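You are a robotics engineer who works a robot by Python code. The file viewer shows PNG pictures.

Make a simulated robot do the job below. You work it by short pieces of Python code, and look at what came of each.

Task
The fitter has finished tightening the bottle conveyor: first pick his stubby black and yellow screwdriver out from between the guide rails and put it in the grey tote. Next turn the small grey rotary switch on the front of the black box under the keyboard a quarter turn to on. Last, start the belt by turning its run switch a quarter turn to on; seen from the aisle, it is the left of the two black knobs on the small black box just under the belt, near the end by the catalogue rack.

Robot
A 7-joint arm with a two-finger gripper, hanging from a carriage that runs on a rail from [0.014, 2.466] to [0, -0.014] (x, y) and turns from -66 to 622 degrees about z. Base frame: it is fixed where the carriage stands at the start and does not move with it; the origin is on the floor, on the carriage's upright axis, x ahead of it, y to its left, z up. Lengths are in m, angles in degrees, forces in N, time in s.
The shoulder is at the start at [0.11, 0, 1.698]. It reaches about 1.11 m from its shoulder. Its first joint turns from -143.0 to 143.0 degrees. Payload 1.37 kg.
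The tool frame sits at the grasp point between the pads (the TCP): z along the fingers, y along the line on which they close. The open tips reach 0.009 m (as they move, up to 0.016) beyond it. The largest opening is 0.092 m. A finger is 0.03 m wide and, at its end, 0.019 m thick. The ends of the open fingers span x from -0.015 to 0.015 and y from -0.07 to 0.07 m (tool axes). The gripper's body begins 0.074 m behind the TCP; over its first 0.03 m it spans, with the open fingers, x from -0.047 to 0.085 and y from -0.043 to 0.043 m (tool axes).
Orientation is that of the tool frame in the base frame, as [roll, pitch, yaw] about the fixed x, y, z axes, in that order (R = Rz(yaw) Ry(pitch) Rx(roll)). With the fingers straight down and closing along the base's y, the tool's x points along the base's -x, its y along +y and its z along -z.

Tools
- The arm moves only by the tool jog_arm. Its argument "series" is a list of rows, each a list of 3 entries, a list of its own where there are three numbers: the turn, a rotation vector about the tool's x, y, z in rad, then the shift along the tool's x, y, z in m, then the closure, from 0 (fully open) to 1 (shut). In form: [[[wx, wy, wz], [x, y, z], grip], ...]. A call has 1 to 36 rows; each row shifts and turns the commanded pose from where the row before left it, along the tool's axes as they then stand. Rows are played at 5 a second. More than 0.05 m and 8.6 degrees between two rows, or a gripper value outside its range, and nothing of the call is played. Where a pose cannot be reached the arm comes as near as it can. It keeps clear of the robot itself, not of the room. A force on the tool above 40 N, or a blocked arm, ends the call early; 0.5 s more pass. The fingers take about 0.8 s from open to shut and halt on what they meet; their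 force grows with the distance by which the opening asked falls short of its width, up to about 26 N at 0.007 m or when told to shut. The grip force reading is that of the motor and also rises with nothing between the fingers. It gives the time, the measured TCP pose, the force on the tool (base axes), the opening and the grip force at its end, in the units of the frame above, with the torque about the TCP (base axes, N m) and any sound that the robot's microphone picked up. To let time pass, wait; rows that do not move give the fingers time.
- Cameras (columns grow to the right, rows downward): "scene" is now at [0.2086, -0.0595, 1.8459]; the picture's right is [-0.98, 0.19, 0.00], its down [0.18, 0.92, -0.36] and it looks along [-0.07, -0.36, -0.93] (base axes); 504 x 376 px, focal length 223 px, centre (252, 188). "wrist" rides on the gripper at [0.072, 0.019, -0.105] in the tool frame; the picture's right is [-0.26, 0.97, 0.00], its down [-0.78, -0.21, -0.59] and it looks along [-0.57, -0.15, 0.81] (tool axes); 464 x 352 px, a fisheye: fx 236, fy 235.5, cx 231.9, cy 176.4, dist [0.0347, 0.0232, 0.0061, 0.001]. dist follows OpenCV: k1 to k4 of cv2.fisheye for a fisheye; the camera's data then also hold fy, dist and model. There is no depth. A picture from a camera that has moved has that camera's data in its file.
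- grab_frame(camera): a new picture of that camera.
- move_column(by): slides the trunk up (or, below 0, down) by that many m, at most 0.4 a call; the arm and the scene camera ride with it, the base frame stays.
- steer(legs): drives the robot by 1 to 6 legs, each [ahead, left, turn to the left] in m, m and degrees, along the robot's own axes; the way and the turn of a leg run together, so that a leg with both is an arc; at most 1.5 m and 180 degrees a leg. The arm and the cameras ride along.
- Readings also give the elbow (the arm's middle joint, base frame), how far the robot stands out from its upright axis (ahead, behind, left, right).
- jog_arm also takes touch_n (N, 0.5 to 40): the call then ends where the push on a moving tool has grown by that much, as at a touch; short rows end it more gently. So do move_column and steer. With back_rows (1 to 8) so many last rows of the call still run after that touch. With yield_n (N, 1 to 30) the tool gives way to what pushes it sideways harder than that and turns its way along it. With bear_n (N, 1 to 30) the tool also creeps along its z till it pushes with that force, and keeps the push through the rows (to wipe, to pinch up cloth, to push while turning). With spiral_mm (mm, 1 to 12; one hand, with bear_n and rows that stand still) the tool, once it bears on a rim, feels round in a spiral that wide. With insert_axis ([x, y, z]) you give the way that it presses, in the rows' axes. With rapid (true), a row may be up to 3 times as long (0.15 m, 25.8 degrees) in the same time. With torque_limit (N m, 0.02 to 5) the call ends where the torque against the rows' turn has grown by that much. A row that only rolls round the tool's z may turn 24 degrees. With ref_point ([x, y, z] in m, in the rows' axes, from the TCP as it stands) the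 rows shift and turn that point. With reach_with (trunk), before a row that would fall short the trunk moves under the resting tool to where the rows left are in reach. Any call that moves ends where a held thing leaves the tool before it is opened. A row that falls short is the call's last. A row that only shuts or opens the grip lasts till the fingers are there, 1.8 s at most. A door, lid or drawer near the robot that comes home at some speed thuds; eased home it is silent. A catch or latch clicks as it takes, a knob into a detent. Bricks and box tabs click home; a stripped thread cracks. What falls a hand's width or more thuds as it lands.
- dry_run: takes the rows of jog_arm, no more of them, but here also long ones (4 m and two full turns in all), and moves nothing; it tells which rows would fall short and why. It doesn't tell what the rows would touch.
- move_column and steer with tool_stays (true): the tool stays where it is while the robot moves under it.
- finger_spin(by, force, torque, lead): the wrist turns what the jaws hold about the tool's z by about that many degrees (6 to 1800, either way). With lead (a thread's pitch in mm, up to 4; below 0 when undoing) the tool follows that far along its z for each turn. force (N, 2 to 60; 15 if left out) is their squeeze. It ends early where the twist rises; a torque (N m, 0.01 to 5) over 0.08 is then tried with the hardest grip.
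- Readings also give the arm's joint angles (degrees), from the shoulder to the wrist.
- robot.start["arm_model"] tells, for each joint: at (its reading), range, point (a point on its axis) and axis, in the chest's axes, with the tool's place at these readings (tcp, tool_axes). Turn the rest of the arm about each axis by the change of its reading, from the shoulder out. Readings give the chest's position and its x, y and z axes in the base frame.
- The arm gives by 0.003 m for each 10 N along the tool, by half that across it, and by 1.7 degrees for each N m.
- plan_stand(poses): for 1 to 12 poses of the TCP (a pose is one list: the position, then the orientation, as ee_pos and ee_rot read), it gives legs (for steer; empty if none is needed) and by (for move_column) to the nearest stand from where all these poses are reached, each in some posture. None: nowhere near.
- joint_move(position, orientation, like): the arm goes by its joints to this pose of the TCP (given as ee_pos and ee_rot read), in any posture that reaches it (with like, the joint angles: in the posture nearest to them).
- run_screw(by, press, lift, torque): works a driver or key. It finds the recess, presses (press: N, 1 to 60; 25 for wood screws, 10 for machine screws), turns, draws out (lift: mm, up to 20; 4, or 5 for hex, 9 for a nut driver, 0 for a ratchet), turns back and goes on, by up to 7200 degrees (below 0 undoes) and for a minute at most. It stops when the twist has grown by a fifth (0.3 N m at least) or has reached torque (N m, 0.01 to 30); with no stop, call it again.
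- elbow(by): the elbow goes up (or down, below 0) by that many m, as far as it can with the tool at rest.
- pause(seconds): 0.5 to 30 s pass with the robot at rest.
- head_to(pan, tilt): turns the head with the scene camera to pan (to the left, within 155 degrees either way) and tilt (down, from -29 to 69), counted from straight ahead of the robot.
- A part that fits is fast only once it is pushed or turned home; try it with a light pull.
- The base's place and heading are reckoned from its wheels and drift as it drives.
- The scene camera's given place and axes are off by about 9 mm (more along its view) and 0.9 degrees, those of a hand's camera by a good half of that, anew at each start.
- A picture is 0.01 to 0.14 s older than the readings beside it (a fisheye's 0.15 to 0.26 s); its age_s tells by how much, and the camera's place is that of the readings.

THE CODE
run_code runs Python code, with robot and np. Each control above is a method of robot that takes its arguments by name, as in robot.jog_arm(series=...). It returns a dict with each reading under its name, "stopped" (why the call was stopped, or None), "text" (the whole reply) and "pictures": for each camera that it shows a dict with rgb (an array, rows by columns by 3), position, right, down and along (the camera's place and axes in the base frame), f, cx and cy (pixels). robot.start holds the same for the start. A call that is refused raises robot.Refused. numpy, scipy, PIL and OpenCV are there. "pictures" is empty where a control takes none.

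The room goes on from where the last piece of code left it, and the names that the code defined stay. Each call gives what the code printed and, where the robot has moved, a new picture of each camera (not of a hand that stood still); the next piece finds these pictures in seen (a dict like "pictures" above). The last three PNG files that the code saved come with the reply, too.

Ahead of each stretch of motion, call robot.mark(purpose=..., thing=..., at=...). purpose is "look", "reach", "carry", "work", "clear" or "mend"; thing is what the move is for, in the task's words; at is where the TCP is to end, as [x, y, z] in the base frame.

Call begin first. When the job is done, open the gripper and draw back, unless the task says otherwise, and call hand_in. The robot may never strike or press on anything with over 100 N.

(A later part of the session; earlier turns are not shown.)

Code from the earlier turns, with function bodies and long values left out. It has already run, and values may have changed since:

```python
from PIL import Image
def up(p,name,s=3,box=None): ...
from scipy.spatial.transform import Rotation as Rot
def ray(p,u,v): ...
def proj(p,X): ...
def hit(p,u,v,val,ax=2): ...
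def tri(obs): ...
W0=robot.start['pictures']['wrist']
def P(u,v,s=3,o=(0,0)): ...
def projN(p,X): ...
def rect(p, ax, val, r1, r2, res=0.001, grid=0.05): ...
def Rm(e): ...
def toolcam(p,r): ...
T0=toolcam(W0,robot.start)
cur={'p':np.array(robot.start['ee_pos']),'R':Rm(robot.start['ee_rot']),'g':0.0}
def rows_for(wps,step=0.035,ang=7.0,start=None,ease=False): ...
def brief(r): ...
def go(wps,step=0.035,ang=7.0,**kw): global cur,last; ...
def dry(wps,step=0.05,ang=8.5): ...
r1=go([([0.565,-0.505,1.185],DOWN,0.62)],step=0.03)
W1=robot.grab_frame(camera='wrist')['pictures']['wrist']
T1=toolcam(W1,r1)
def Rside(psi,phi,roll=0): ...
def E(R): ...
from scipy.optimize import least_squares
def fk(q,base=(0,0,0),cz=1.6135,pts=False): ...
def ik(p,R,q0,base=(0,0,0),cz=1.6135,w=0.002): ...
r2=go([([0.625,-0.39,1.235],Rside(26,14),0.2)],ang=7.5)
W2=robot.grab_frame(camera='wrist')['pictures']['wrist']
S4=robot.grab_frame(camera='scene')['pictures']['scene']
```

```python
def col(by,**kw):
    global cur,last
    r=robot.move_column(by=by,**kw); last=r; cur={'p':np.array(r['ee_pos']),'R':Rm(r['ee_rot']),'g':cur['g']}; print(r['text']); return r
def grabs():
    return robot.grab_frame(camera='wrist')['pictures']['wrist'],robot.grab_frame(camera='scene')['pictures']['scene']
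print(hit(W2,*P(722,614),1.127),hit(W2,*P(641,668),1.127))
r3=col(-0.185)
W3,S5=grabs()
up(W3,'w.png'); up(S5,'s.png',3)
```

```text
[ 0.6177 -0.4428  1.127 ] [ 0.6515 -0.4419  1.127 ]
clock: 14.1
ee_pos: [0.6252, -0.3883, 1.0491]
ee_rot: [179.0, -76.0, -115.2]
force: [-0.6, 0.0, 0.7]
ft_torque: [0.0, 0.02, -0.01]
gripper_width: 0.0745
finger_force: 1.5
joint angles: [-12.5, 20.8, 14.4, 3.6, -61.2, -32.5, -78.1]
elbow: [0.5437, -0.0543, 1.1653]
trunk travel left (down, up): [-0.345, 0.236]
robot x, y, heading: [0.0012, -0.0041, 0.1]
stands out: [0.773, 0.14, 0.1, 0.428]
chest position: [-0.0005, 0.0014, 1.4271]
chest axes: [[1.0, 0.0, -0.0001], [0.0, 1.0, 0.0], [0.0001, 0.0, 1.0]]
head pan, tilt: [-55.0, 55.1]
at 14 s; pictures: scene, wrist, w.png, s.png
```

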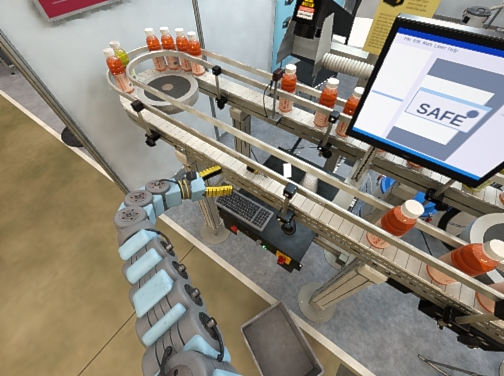

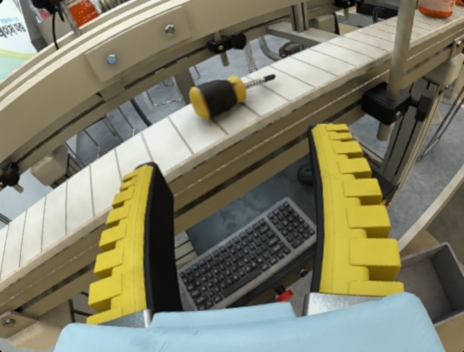

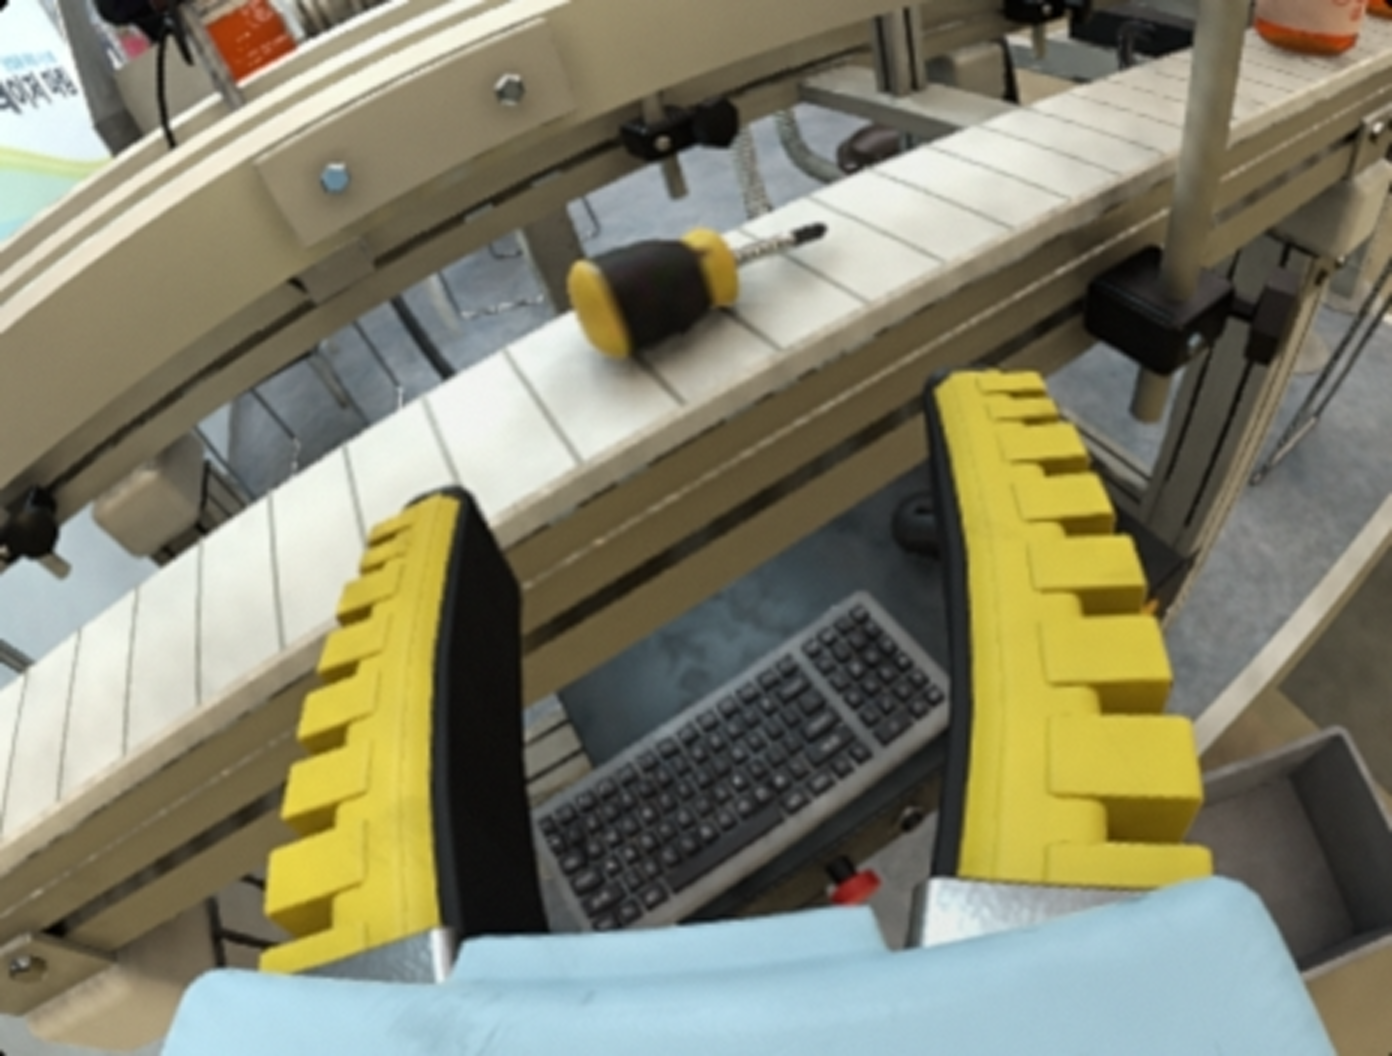

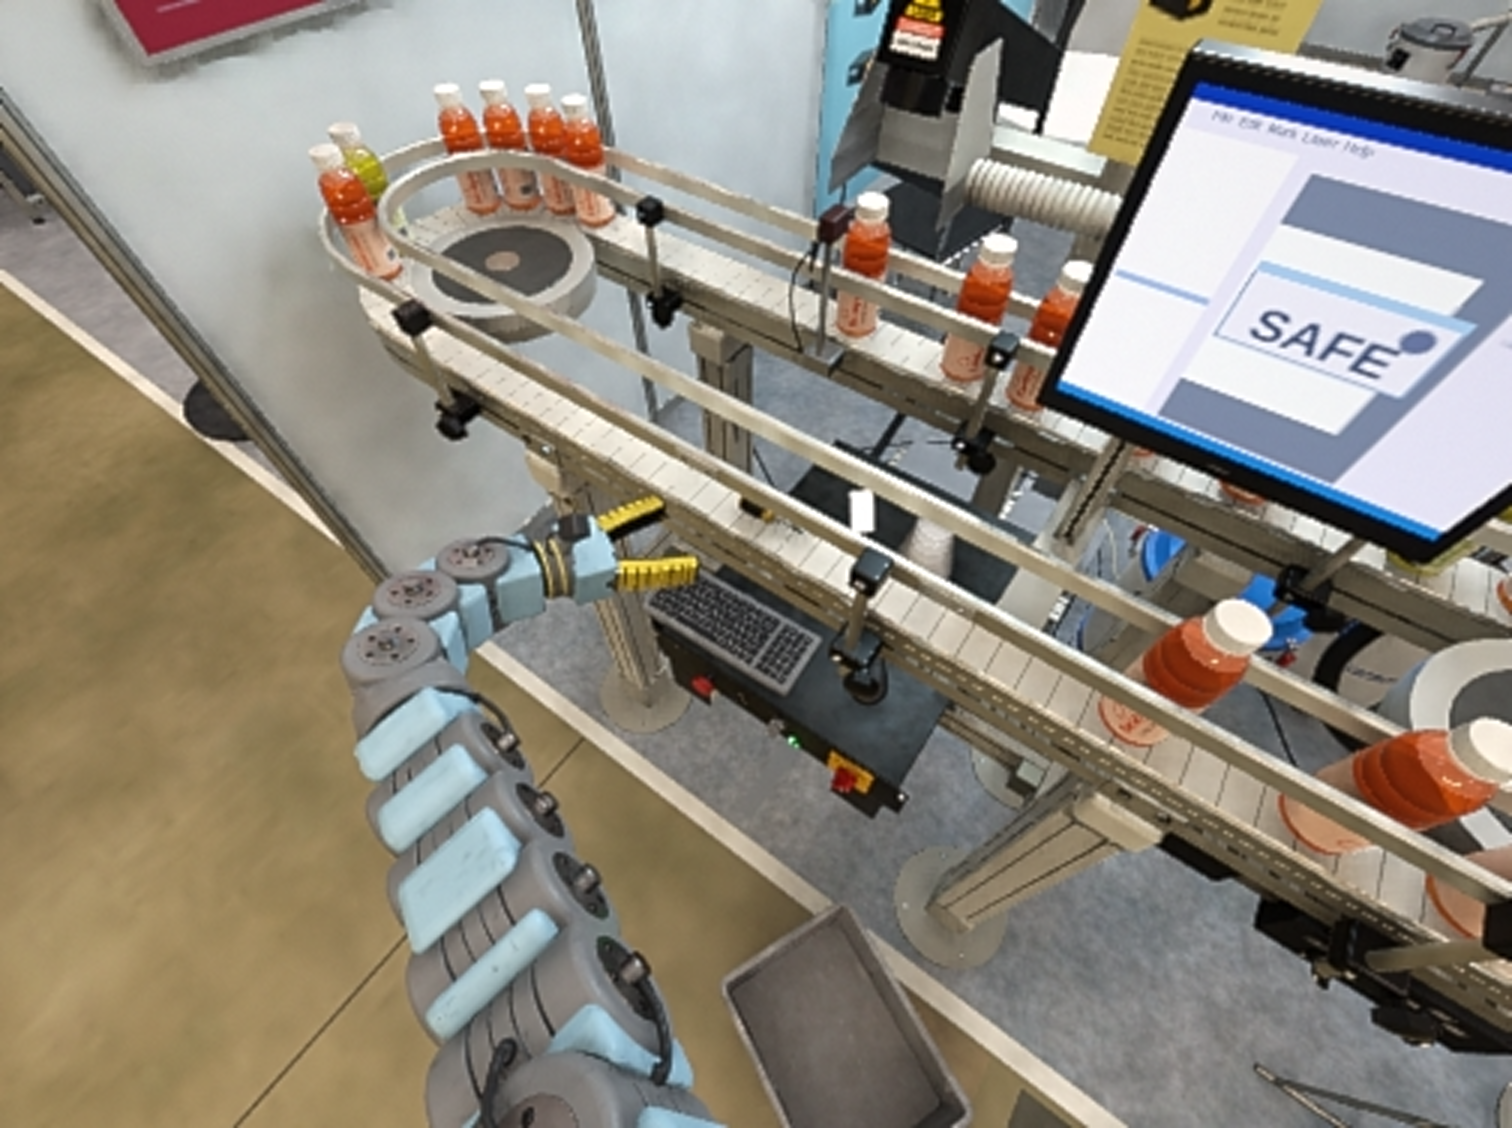

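```python
OB={}
def add(n,k,u,v,s=3,o=(0,0)): OB.setdefault(n,[]).append((k,)+P(u,v,s,o))
WS={0:W0,1:W1,2:W2,3:W3}
for n,(u,v) in {'n629':(581,463),'n595':(684,403),'n560':(781,349),'n526':(868,301),'n491':(944,261),'n457':(1011,228),'f629':(504,349),'f663':(423,397),'f697':(342,446),'f491':(752,221),'f457':(801,198),'tip':(826,229),'b1':(510,89),'b2':(334,177)}.items(): add(n,3,u,v)
for n,(u,v) in {'f457':(510,36),'f491':(537,122),'f526':(566,208),'f560':(593,290),'f595':(617,367),'f629':(642,437),'f663':(665,498),'f697':(685,555),'n491':(755,59),'n526':(777,150),'n560':(797,238),'n595':(815,319),'tip':(661,142),'p1':(354,246),'p2':(395,267),'p3':(302,329),'p4':(340,349)}.items(): add(n,1,u,v)
for n,(u,v) in {'f457':(705,398),'f491':(723,463),'f526':(740,521),'f560':(754,572),'f595':(766,620),'f629':(778,660),'n457':(884,360),'n491':(889,428),'n526':(897,488),'n560':(903,542),'n595':(908,590),'n629':(912,634),'tip':(818,486),'p1':(455,392),'p2':(495,409),'p3':(405,462),'p4':(442,481)}.items(): add(n,0,u,v)
for n,(u,v) in {'b1':(727,616),'b2':(641,668),'p3':(633,539),'p4':(619,570)}.items(): add(n,2,u,v)
def fix(p,h,dp=np.zeros(3),dr=np.zeros(3)):
    C=np.c_[p['right'],p['down'],p['along']]; q=dict(p); q['position']=p['position']+C@h[:3]+dp
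    C2=Rot.from_rotvec(dr).as_matrix()@C@Rot.from_rotvec(h[3:]).as_matrix(); q['right'],q['down'],q['along']=C2.T; return q
def ba():
    names=[n for n in OB if len(OB[n])>1]; ks=list(WS)
    X0=np.array([tri([(WS[k],u,v) for k,u,v in OB[n]])[0] for n in names])
    def f(x):
        h=x[:6]; D=x[6:6+6*len(ks)].reshape(-1,6); X=x[6+6*len(ks):].reshape(-1,3)
        cams={k:fix(WS[k],h,D[i,:3],D[i,3:]) for i,k in enumerate(ks)}
        res=[h[:3]/0.004,h[3:]/0.008,(D[:,:3]/0.0005).ravel(),(D[:,3:]/0.0015).ravel()]
        for n,Xn in zip(names,X):
            for k,u,v in OB[n]: res.append((proj(cams[k],Xn)-[u,v])/0.5)
        return np.concatenate(res)
    s=least_squares(f,np.r_[np.zeros(6+6*len(ks)),X0.ravel()],x_scale=0.001,loss='soft_l1')
    cov=np.linalg.inv(s.jac.T@s.jac)
    print('h',s.x[:6],'sd',np.sqrt(np.diag(cov))[:6],'rms',np.sqrt(np.mean(s.fun**2)))
    return s.x[:6],dict(zip(names,s.x[6+6*len(ks):].reshape(-1,3)))
H,PT=ba()
for n in PT: print(n,PT[n])
for w,r in((W0,robot.start),(W1,r1),(W2,r2),(W3,r3)): print(toolcam(w,r)['position'],toolcam(fix(w,H),r)['position'])
Image.fromarray(rect(toolcam(fix(W3,H),r3),0,0.015,(-0.09,0.09),(0.03,-0.12),0.0002,0.01)).save('a.png')
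up(W3,'b.png',10,(180,60,290,130))
```

```text
h [ 0.001  -0.0049  0.0012 -0.0017  0.0143  0.0073] sd [0.0028 0.0017 0.0036 0.0035 0.0042 0.0054] rms 4.165941857413822
n629 [ 0.6275 -0.4598  1.0198]
n595 [ 0.5933 -0.4594  1.0196]
n560 [ 0.5591 -0.4594  1.0192]
n526 [ 0.5246 -0.4594  1.0191]
n491 [ 0.4906 -0.4593  1.0188]
n457 [ 0.4563 -0.4585  1.0184]
f629 [ 0.6262 -0.5404  1.019 ]
f663 [ 0.6602 -0.5408  1.0185]
f697 [ 0.6948 -0.541   1.019 ]
f491 [ 0.4946 -0.5424  1.008 ]
f457 [ 0.46   -0.5419  1.0053]
tip [ 0.5099 -0.4983  1.0251]
b1 [ 0.6091 -0.4469  1.1202]
b2 [ 0.6453 -0.4482  1.1203]
f526 [ 0.5247 -0.5396  1.0173]
f560 [ 0.5589 -0.5401  1.0172]
f595 [ 0.5921 -0.5407  1.0201]
p1 [ 0.533  -0.7998  0.6911]
p2 [ 0.5652 -0.7729  0.6847]
p3 [ 0.5793 -0.872   0.7164]
p4 [ 0.6125 -0.8468  0.7123]
[ 0.0735  0.0201 -0.1066] [ 0.0764  0.0219 -0.1027]
[ 0.071   0.0205 -0.1053] [ 0.0739  0.0223 -0.1015]
[ 0.0734  0.0194 -0.1048] [ 0.0763  0.0212 -0.101 ]
[ 0.0726  0.0191 -0.1042] [ 0.0755  0.0209 -0.1003]
at 14 s; pictures: a.png, b.png
```

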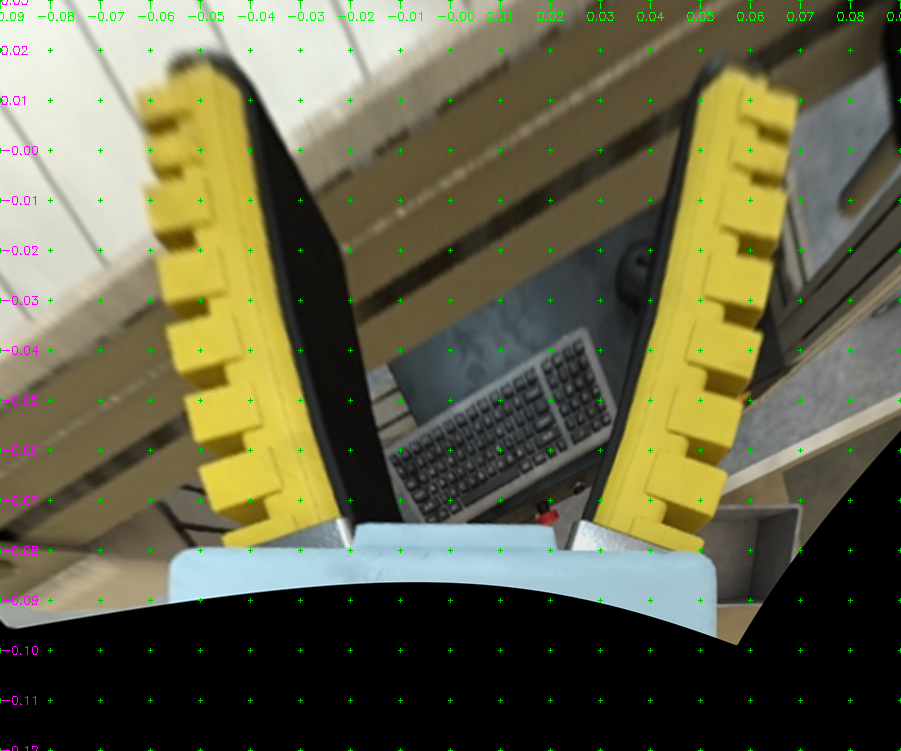

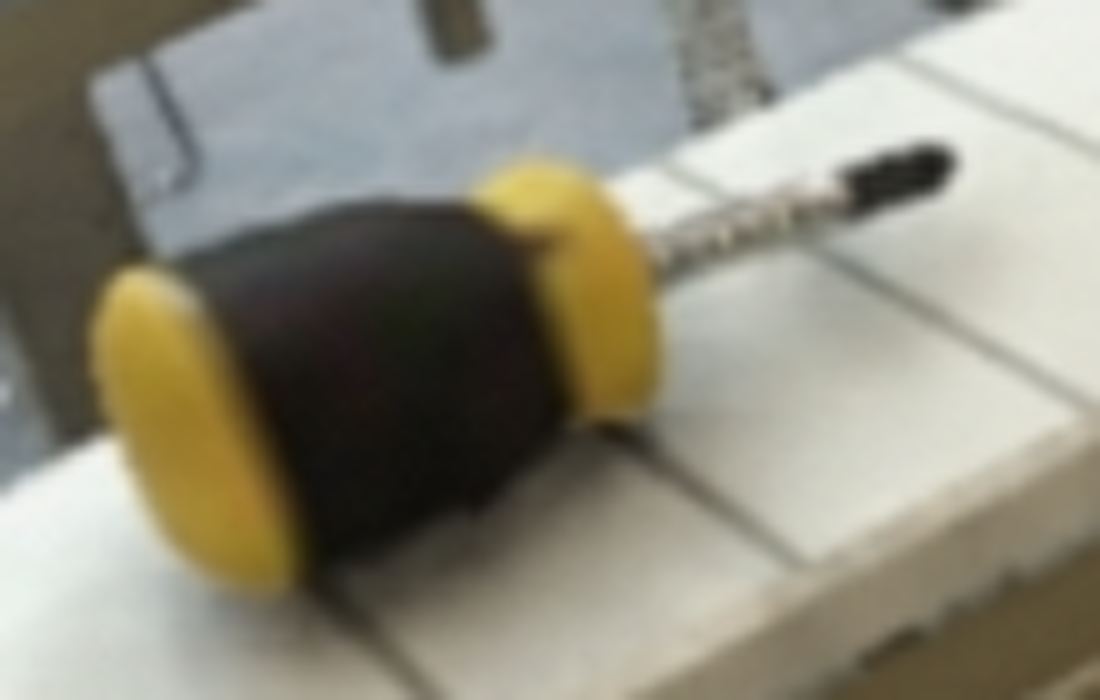

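```python
for n in PT: print(n,[(k,(proj(fix(WS[k],H),PT[n])-[u,v]).round(1).tolist()) for k,u,v in OB[n]])
ims=[rect(fix(p,H),2,1.019,(0.4,0.75),(-0.43,-0.58),0.0004,0.02) for p in (W0,W1,W3)]
Image.fromarray(np.vstack(ims)).save('b.png')
up(W2,'a.png',8,(170,150,320,300))
```

```text
n629 [(3, [0.0, -0.4]), (0, [-0.3, -0.2])]
n595 [(3, [0.4, -0.4]), (1, [-0.4, 0.2]), (0, [0.0, 0.1])]
n560 [(3, [0.3, -0.4]), (1, [-0.3, 0.1]), (0, [0.0, 0.1])]
n526 [(3, [0.4, -0.4]), (1, [-0.3, 0.3]), (0, [0.0, 0.1])]
n491 [(3, [0.4, -0.4]), (1, [-0.3, 0.4]), (0, [0.3, 0.1])]
n457 [(3, [0.7, -0.3]), (0, [-0.7, 0.3])]
f629 [(3, [-0.4, -0.5]), (1, [0.6, -0.7]), (0, [-0.9, 0.1])]
f663 [(3, [0.0, -0.4]), (1, [0.1, -0.3])]
f697 [(3, [0.2, -0.4]), (1, [0.1, -0.1])]
f491 [(3, [14.2, -0.6]), (1, [0.7, 3.8]), (0, [-2.1, 0.1])]
f457 [(3, [19.1, -0.7]), (1, [0.8, 3.7]), (0, [-1.9, 0.1])]
tip [(3, [0.2, -0.3]), (1, [0.0, -0.5]), (0, [-0.3, 0.6])]
b1 [(3, [0.1, -0.8]), (2, [0.5, -0.1])]
b2 [(3, [-0.1, -0.8]), (2, [0.3, -0.0])]
f526 [(1, [0.5, 0.0]), (0, [-0.7, 0.3])]
f560 [(1, [0.5, -0.1]), (0, [-0.8, 0.4])]
f595 [(1, [0.5, -0.2]), (0, [-0.8, 0.4])]
p1 [(1, [0.1, 0.1]), (0, [-0.2, 0.1])]
p2 [(1, [0.5, -0.2]), (0, [-0.6, 0.4])]
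p3 [(1, [-0.3, -0.4]), (0, [-0.1, 0.4]), (2, [-0.1, 0.4])]
p4 [(1, [0.1, -0.1]), (0, [-0.3, 0.2]), (2, [0.1, 0.1])]
at 14 s; pictures: b.png, a.png
```

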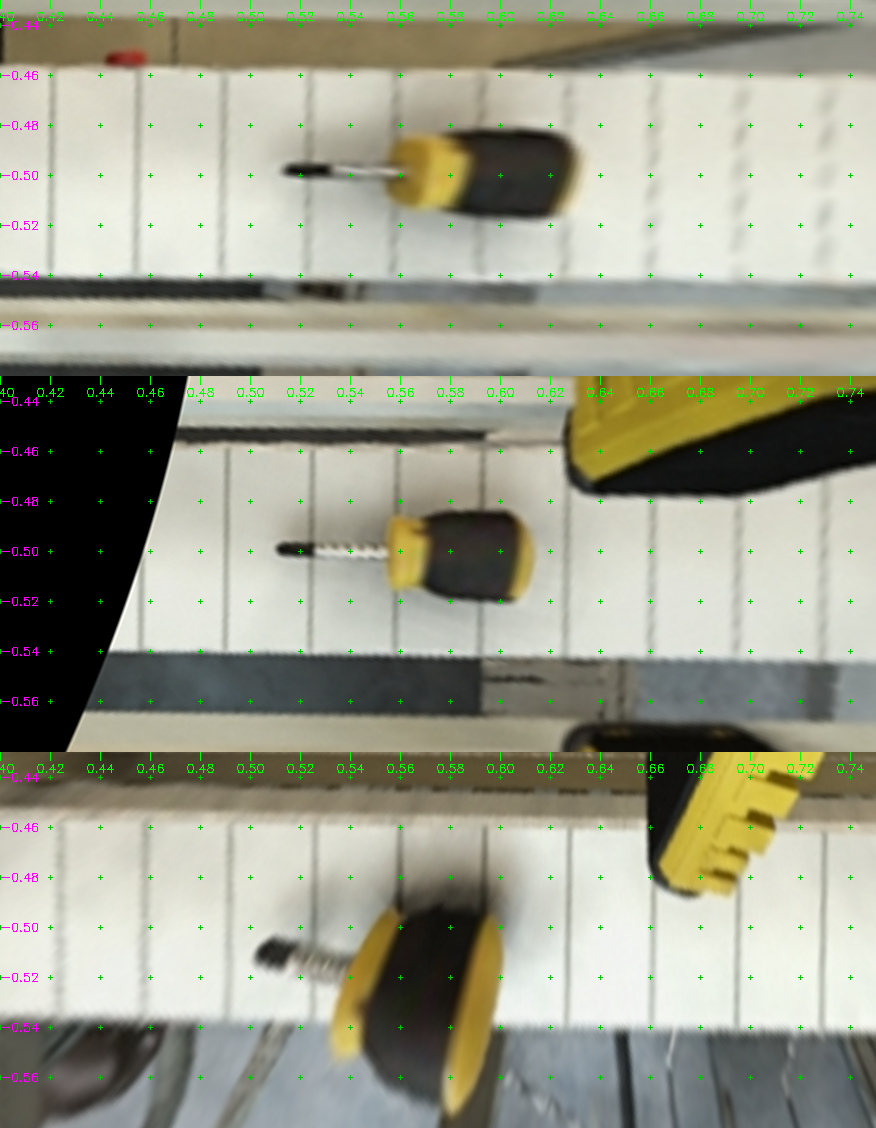

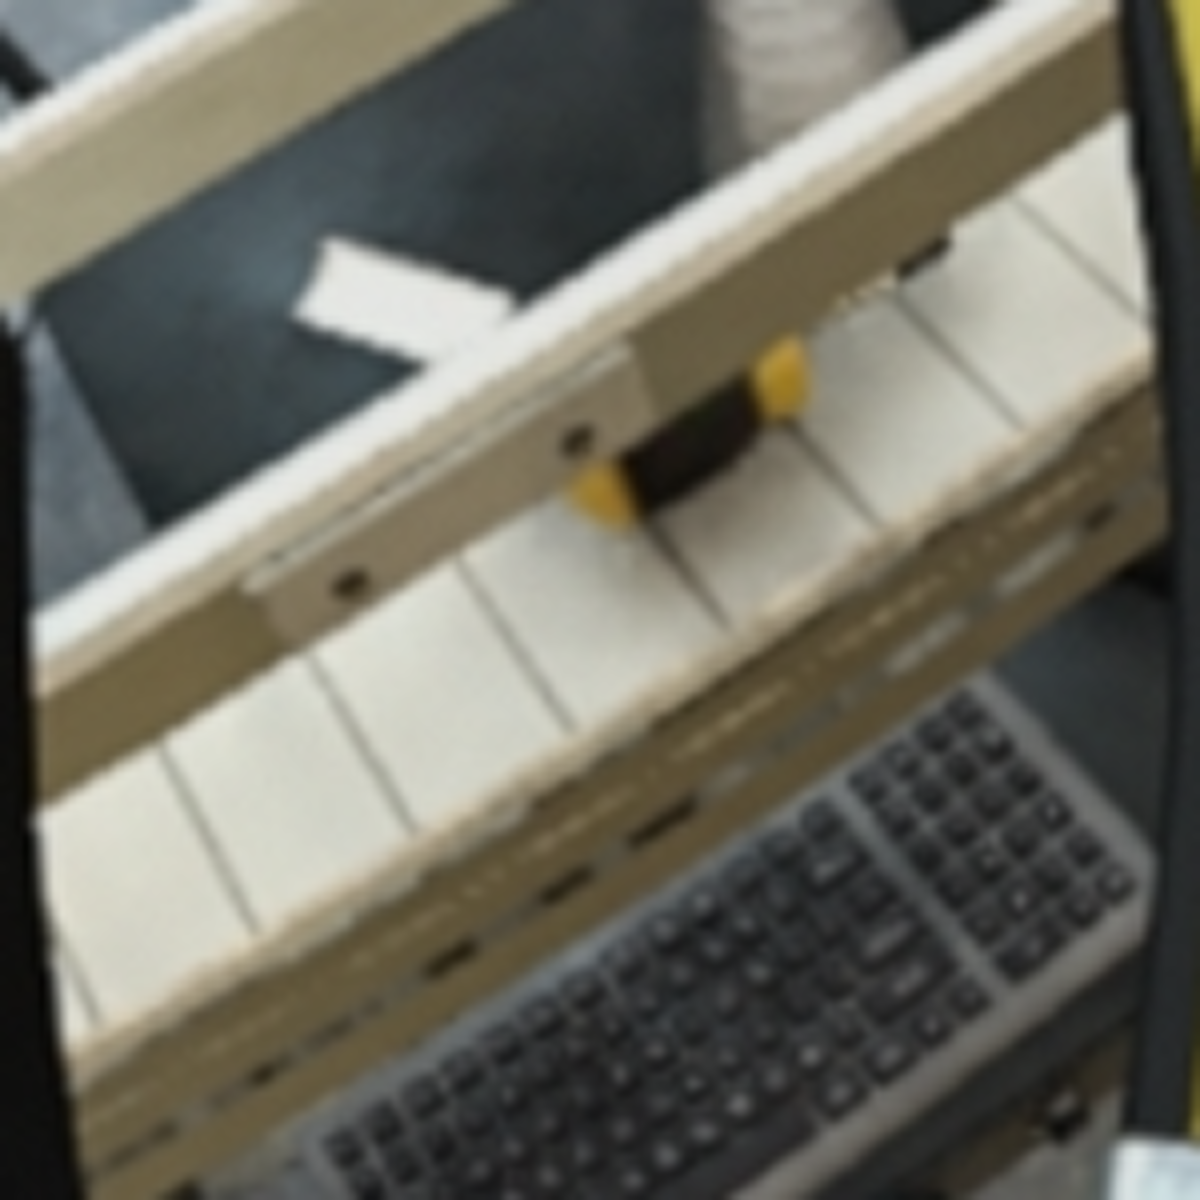

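```python
for n in('f491','f457'): OB[n]=[o for o in OB[n] if o[0]!=3]
add('f526',3,663,163,10,(180,60)); add('f491',3,890,54,10,(180,60))
for n,(u,v) in {'n595':(731,633),'n560':(882,530),'n526':(1024,430),'n629':(575,734),'n663':(417,836),'n697':(257,932)}.items(): add(n,2,u,v,8,(170,150))
add('kb',2,975,668,8,(170,150)); add('kb',3,863,591)
add('tote',2,1290,767); add('tote',3,1342,728)
SYM=[((461,500),(936,390)),((441,930),(959,878)),((490,640),(903,563)),((572,472),(803,412)),((391,523),(1018,378))]
TC=dict(T0); TC['position']=np.array([0.0725,0.0195,-0.105])
Cm=Rot.from_matrix([np.c_[t['right'],t['down'],t['along']] for t in (T0,T1,toolcam(W2,r2),toolcam(W3,r3))]).mean().as_matrix(); TC['right'],TC['down'],TC['along']=Cm.T
def ba(show=False):
    names=[n for n in OB if len(OB[n])>1]; ks=list(WS)
    X0=np.array([tri([(WS[k],u,v) for k,u,v in OB[n]])[0] for n in names])
    def f(x):
        h=x[:6]; D=x[6:6+6*len(ks)].reshape(-1,6); X=x[6+6*len(ks):].reshape(-1,3)
        cams={k:fix(WS[k],h,D[i,:3],D[i,3:]) for i,k in enumerate(ks)}
        res=[h[:3]/0.003,h[3:]/0.006,(D[:,:3]/0.0007).ravel(),(D[:,3:]/0.002).ravel()]
        t=fix(TC,h)
        for a,b in SYM:
            A=hit(t,*P(*a),0.015,0);B=hit(t,*P(*b),0.015,0); res.append([(A[1]+B[1])/0.002,(A[2]-B[2])/0.002])
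        for n,Xn in zip(names,X):
            for k,u,v in OB[n]: res.append((proj(cams[k],Xn)-[u,v])/0.5)
        return np.concatenate(res)
    s=least_squares(f,np.r_[np.zeros(6+6*len(ks)),X0.ravel()],x_scale=0.001,loss='soft_l1')
    cov=np.linalg.inv(s.jac.T@s.jac)
    print('h',s.x[:6],'sd',np.sqrt(np.diag(cov))[:6],'rms',np.sqrt(np.mean(s.fun**2)))
    print(s.x[6:6+6*len(ks)].reshape(-1,6))
    return s.x[:6],dict(zip(names,s.x[6+6*len(ks):].reshape(-1,3)))
H,PT=ba()
for n in PT: print(n,PT[n])
t=fix(TC,H); print(t['position'])
for a,b in SYM: print(hit(t,*P(*a),0.015,0),hit(t,*P(*b),0.015,0))
t['rgb']=W3['rgb']; Image.fromarray(rect(t,0,0.015,(-0.09,0.09),(0.03,-0.10),0.0002,0.01)).save('a.png')
zb=PT['n595'][2]
Image.fromarray(rect(fix(W1,H),2,zb+0.015,(0.49,0.65),(-0.45,-0.55),0.0002,0.01)).save('b.png')
Image.fromarray(rect(fix(W3,H),1,-0.451,(0.45,0.75),(1.16,0.92),0.0003,0.02)).save('c.png')
```

```text
h [-0.0025 -0.0024  0.0065 -0.0003  0.0064  0.0007] sd [0.0006 0.0014 0.0026 0.0032 0.0035 0.0035] rms 0.5003410179432439
[[-0.     -0.0002  0.0003 -0.0009  0.     -0.0004]
 [ 0.0003  0.0002 -0.0007  0.001  -0.0012  0.0003]
 [-0.0001 -0.0002  0.0002 -0.0002  0.0002 -0.0008]
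 [-0.0001  0.0002  0.     -0.0004  0.0006  0.0002]]
n629 [ 0.6323 -0.4665  1.0135]
n595 [ 0.5977 -0.466   1.0137]
n560 [ 0.5632 -0.4661  1.0135]
n526 [ 0.5285 -0.4662  1.0136]
n491 [ 0.4942 -0.4663  1.0135]
n457 [ 0.4601 -0.4655  1.0133]
f629 [ 0.6317 -0.5481  1.013 ]
f663 [ 0.6663 -0.5485  1.0122]
f697 [ 0.7016 -0.5488  1.0125]
f491 [ 0.4935 -0.5467  1.0132]
f457 [ 0.4602 -0.5468  1.0096]
tip [ 0.5139 -0.5055  1.0198]
b1 [ 0.6136 -0.4527  1.1154]
b2 [ 0.6502 -0.4538  1.1155]
f526 [ 0.5281 -0.5468  1.0129]
f560 [ 0.5628 -0.5475  1.0126]
f595 [ 0.5965 -0.5481  1.0151]
p1 [ 0.536  -0.812   0.6865]
p2 [ 0.5685 -0.7852  0.6793]
p3 [ 0.5855 -0.8895  0.7044]
p4 [ 0.6191 -0.8638  0.7   ]
kb [ 0.4944 -0.5434  0.7233]
tote [-0.1412 -0.1751  0.1249]
[ 0.0713  0.0166 -0.0984]
[ 0.015  -0.0428  0.0068] [0.015  0.0433 0.0061]
[ 0.015  -0.0233 -0.0737] [ 0.015   0.0235 -0.0741]
[ 0.015  -0.0266 -0.0333] [ 0.015   0.0273 -0.0345]
[ 0.015  -0.0205  0.0066] [0.015  0.0207 0.0085]
[ 0.015  -0.0579  0.0051] [0.015  0.0574 0.0044]
at 14 s; pictures: a.png, b.png, c.png
```

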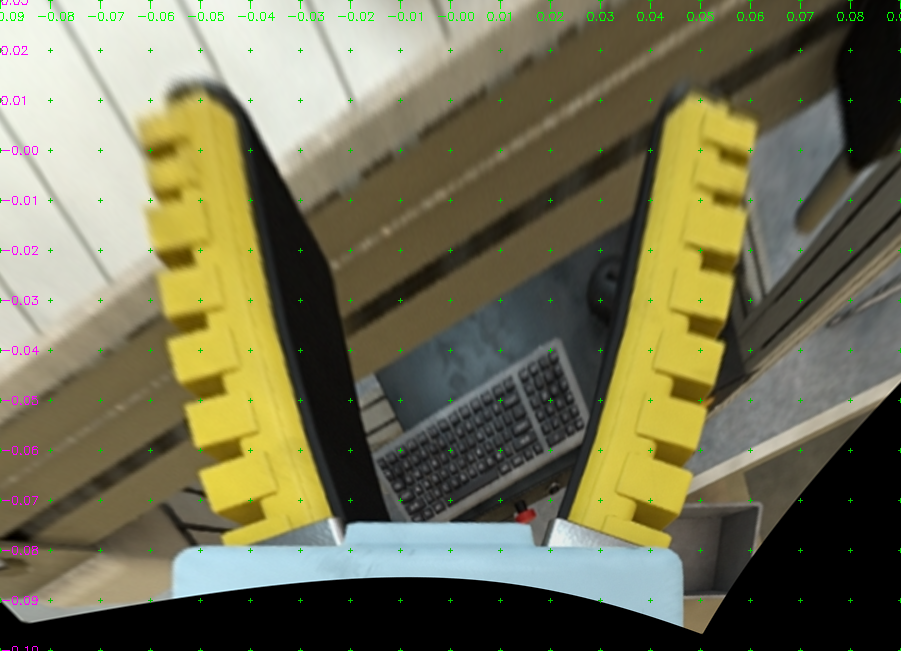

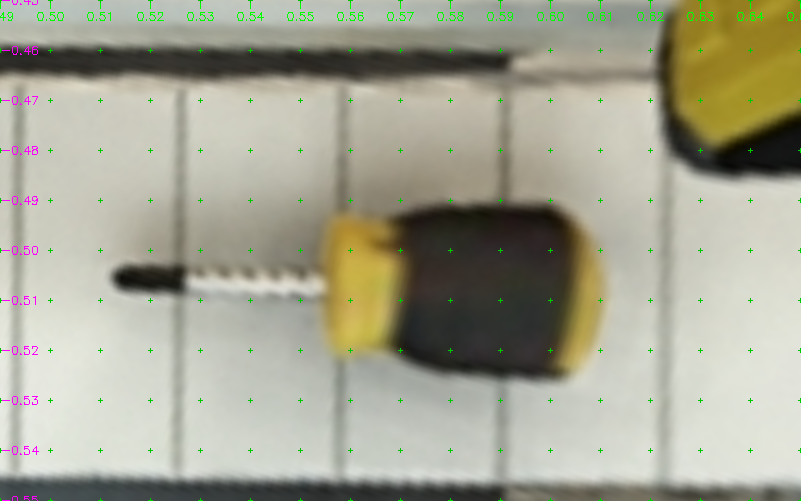

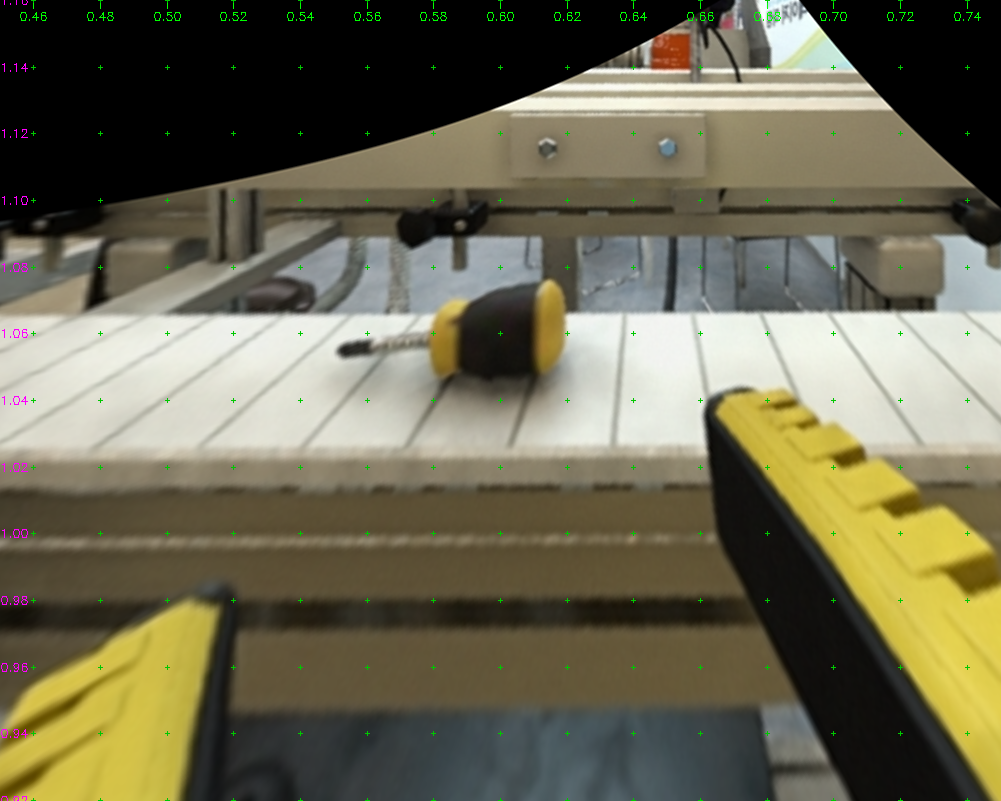

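```python
Rg=Rside(30,11); G=np.array([0.581,-0.508,1.0345]); G[:2]+=0.005*Rg[:2,2]; print(G)
pre=G-0.035*Rg[:,2]; pre[2]=1.039
dry([(pre,Rg,0.2),(G,Rg,0.2)])
r4=go([(pre,Rg,0.2)],step=0.02)
W4,S6=grabs(); W4f=fix(W4,H)
up(W4,'w.png')
Image.fromarray(rect(W4f,2,1.0135,(0.45,0.72),(-0.43,-0.58),0.0003,0.02)).save('b.png')
print('tip pred',proj(W4f,PT['tip'])*3+1,[ (n,proj(W4f,PT[n])*3+1) for n in('n595','n560','n526','f629','f491')])
```

```text
[ 0.5785 -0.5123  1.0345]
every row is in reach
clock: 16.1
ee_pos: [0.5963, -0.4832, 1.0401]
ee_rot: [-179.8, -78.8, -120.1]
force: [0.5, -0.5, -0.4]
ft_torque: [-0.01, -0.02, -0.02]
gripper_width: 0.0745
finger_force: 1.1
joint angles: [22.2, 24.1, -2.1, -1.3, -76.2, -32.2, -65.1]
elbow: [0.5455, -0.153, 1.19]
joints allow a turn about the tool's z of: [0.0, 0.0]
trunk travel left (down, up): [-0.345, 0.236]
robot x, y, heading: [0.0012, -0.0041, 0.1]
stands out: [0.765, 0.14, 0.101, 0.524]
chest position: [-0.001, 0.0007, 1.4303]
chest axes: [[1.0, -0.0002, 0.0], [0.0002, 1.0, -0.0001], [0.0, 0.0001, 1.0]]
head pan, tilt: [-55.0, 55.1]
tip pred [939.04   359.8862] [('n595', array([780.3686, 679.0586])), ('n560', array([915.1383, 574.8542])), ('n526', array([1025.0051,  483.8501])), ('f629', array([482.7427, 543.8266])), ('f491', array([884.2142, 296.9473]))]
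at 16 s; pictures: scene, wrist, w.png, b.png
```

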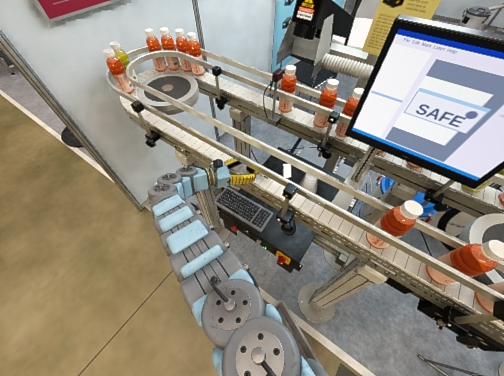

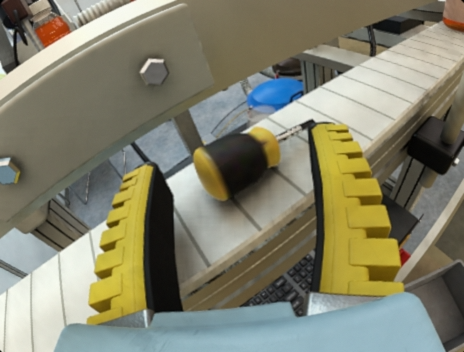

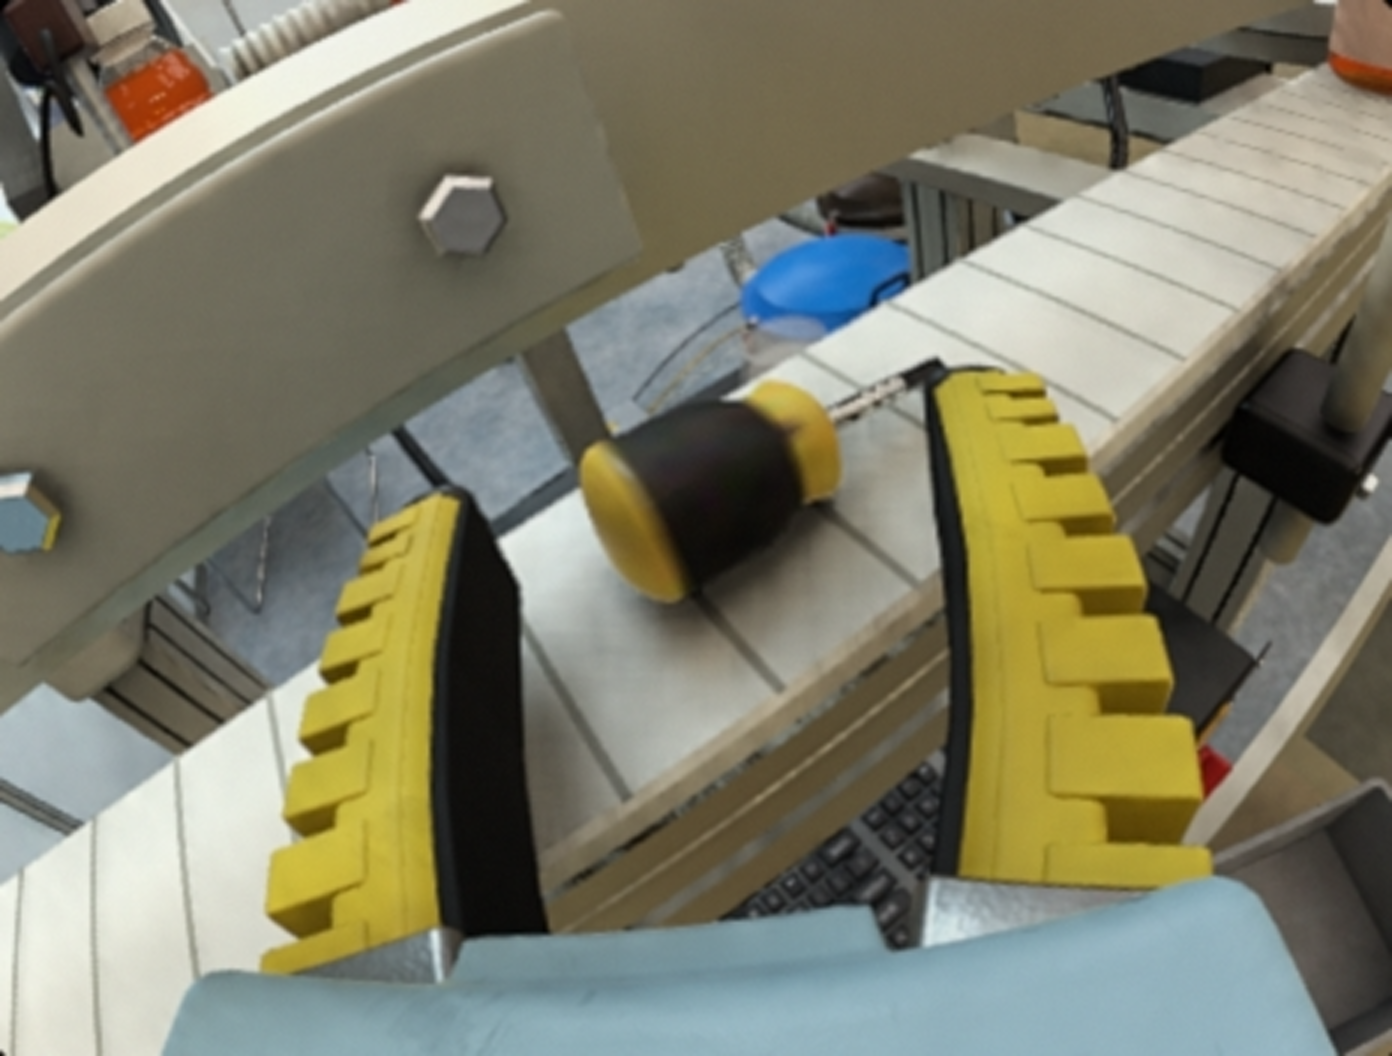

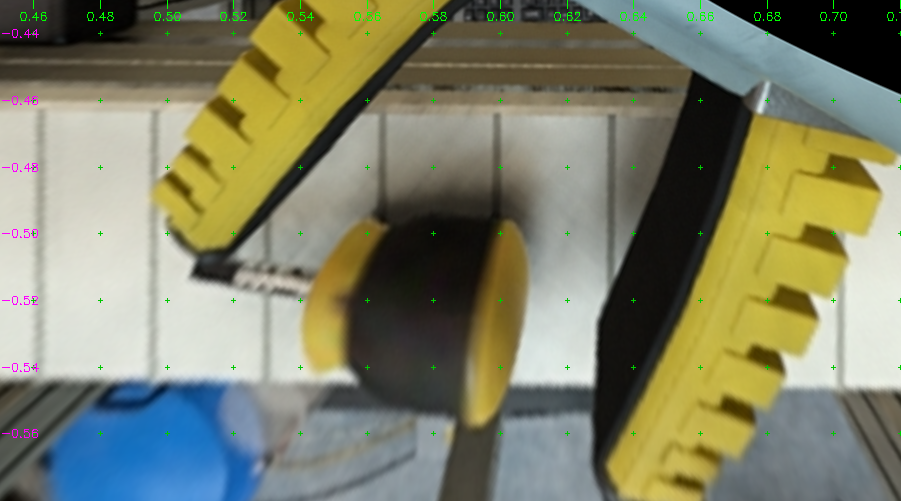

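```python
r5=go([([0.579,-0.5115,1.034],Rg,0.2)],step=0.01,touch_n=5)
W5,S7=grabs(); up(W5,'w.png')
t=fix(TC,H); t['rgb']=W5['rgb']; Image.fromarray(rect(t,0,-0.004,(-0.07,0.07),(0.05,-0.06),0.0002,0.01)).save('a.png')
```

```text
clock: 17.9
ee_pos: [0.5802, -0.511, 1.0323]
ee_rot: [-179.0, -79.3, -120.8]
force: [-0.6, 0.2, -0.4]
ft_torque: [-0.01, -0.01, 0.02]
gripper_width: 0.0745
finger_force: 1.3
joint angles: [26.6, 24.3, -3.0, -2.1, -78.0, -31.3, -62.9]
elbow: [0.5357, -0.1774, 1.1888]
joints allow a turn about the tool's z of: [240.0, -110.0]
trunk travel left (down, up): [-0.345, 0.236]
robot x, y, heading: [0.0012, -0.0041, 0.1]
stands out: [0.75, 0.14, 0.104, 0.553]
chest position: [0.0001, 0.0002, 1.4285]
chest axes: [[1.0, 0.0, -0.0002], [0.0, 1.0, 0.0001], [0.0002, -0.0001, 1.0]]
head pan, tilt: [-55.0, 55.1]
at 18 s; pictures: scene, wrist, w.png, a.png
```

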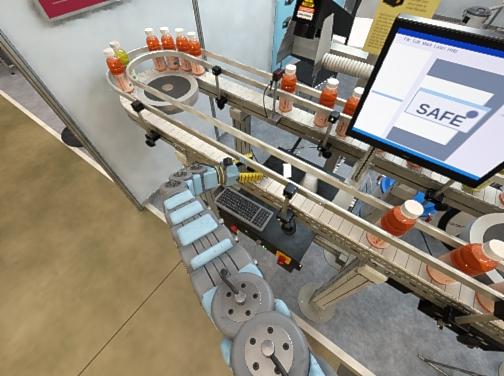

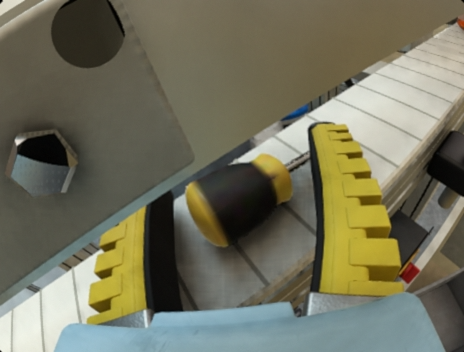

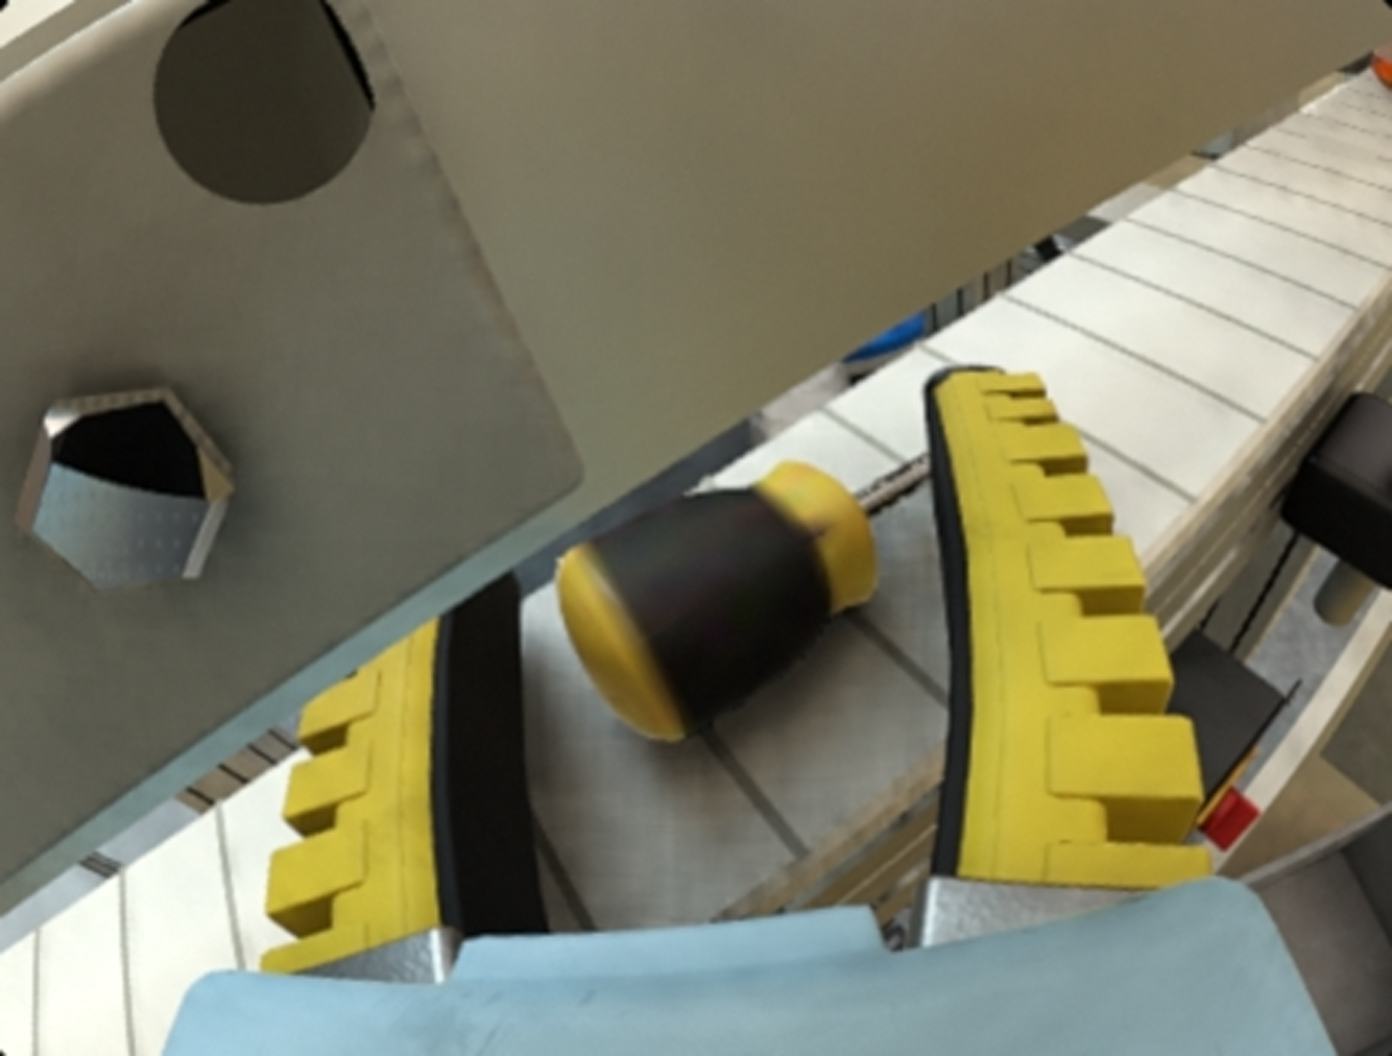

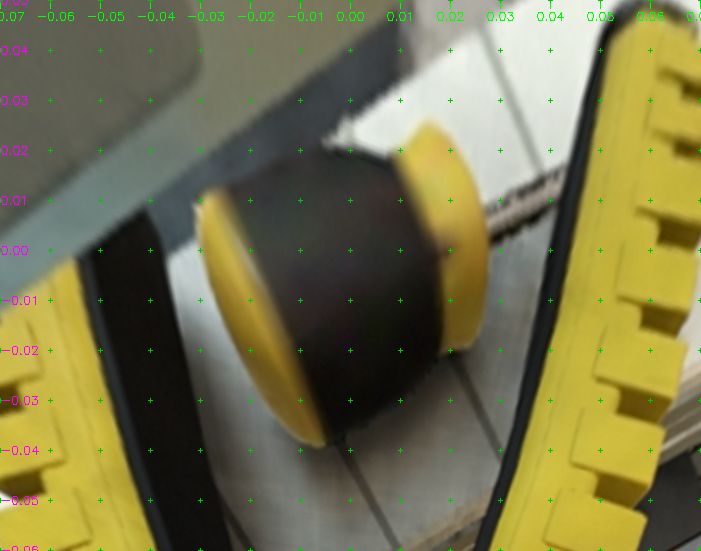

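```python
r6=go([(None,None,0.46,5),(None,None,0.8,3)])
W6,S7=grabs(); up(W6,'w.png')
```

```text
clock: 20.5
ee_pos: [0.58, -0.511, 1.0322]
ee_rot: [-179.6, -79.2, -120.1]
force: [-0.1, 0.9, 1.1]
mean force: [-0.24, -0.17, 0.26]
ft_torque: [0.0, 0.06, 0.02]
gripper_width: 0.048
finger_force: 20.4
joint angles: [26.5, 24.4, -3.0, -2.2, -78.0, -31.3, -62.8]
elbow: [0.5357, -0.1774, 1.1888]
joints allow a turn about the tool's z of: [240.0, -110.0]
trunk travel left (down, up): [-0.345, 0.236]
robot x, y, heading: [0.0012, -0.0041, 0.1]
stands out: [0.75, 0.14, 0.104, 0.541]
chest position: [0.0001, 0.0001, 1.4285]
chest axes: [[1.0, 0.0, -0.0001], [0.0, 1.0, 0.0], [0.0001, 0.0, 1.0]]
head pan, tilt: [-55.0, 55.1]
at 21 s; pictures: scene, wrist, w.png
```

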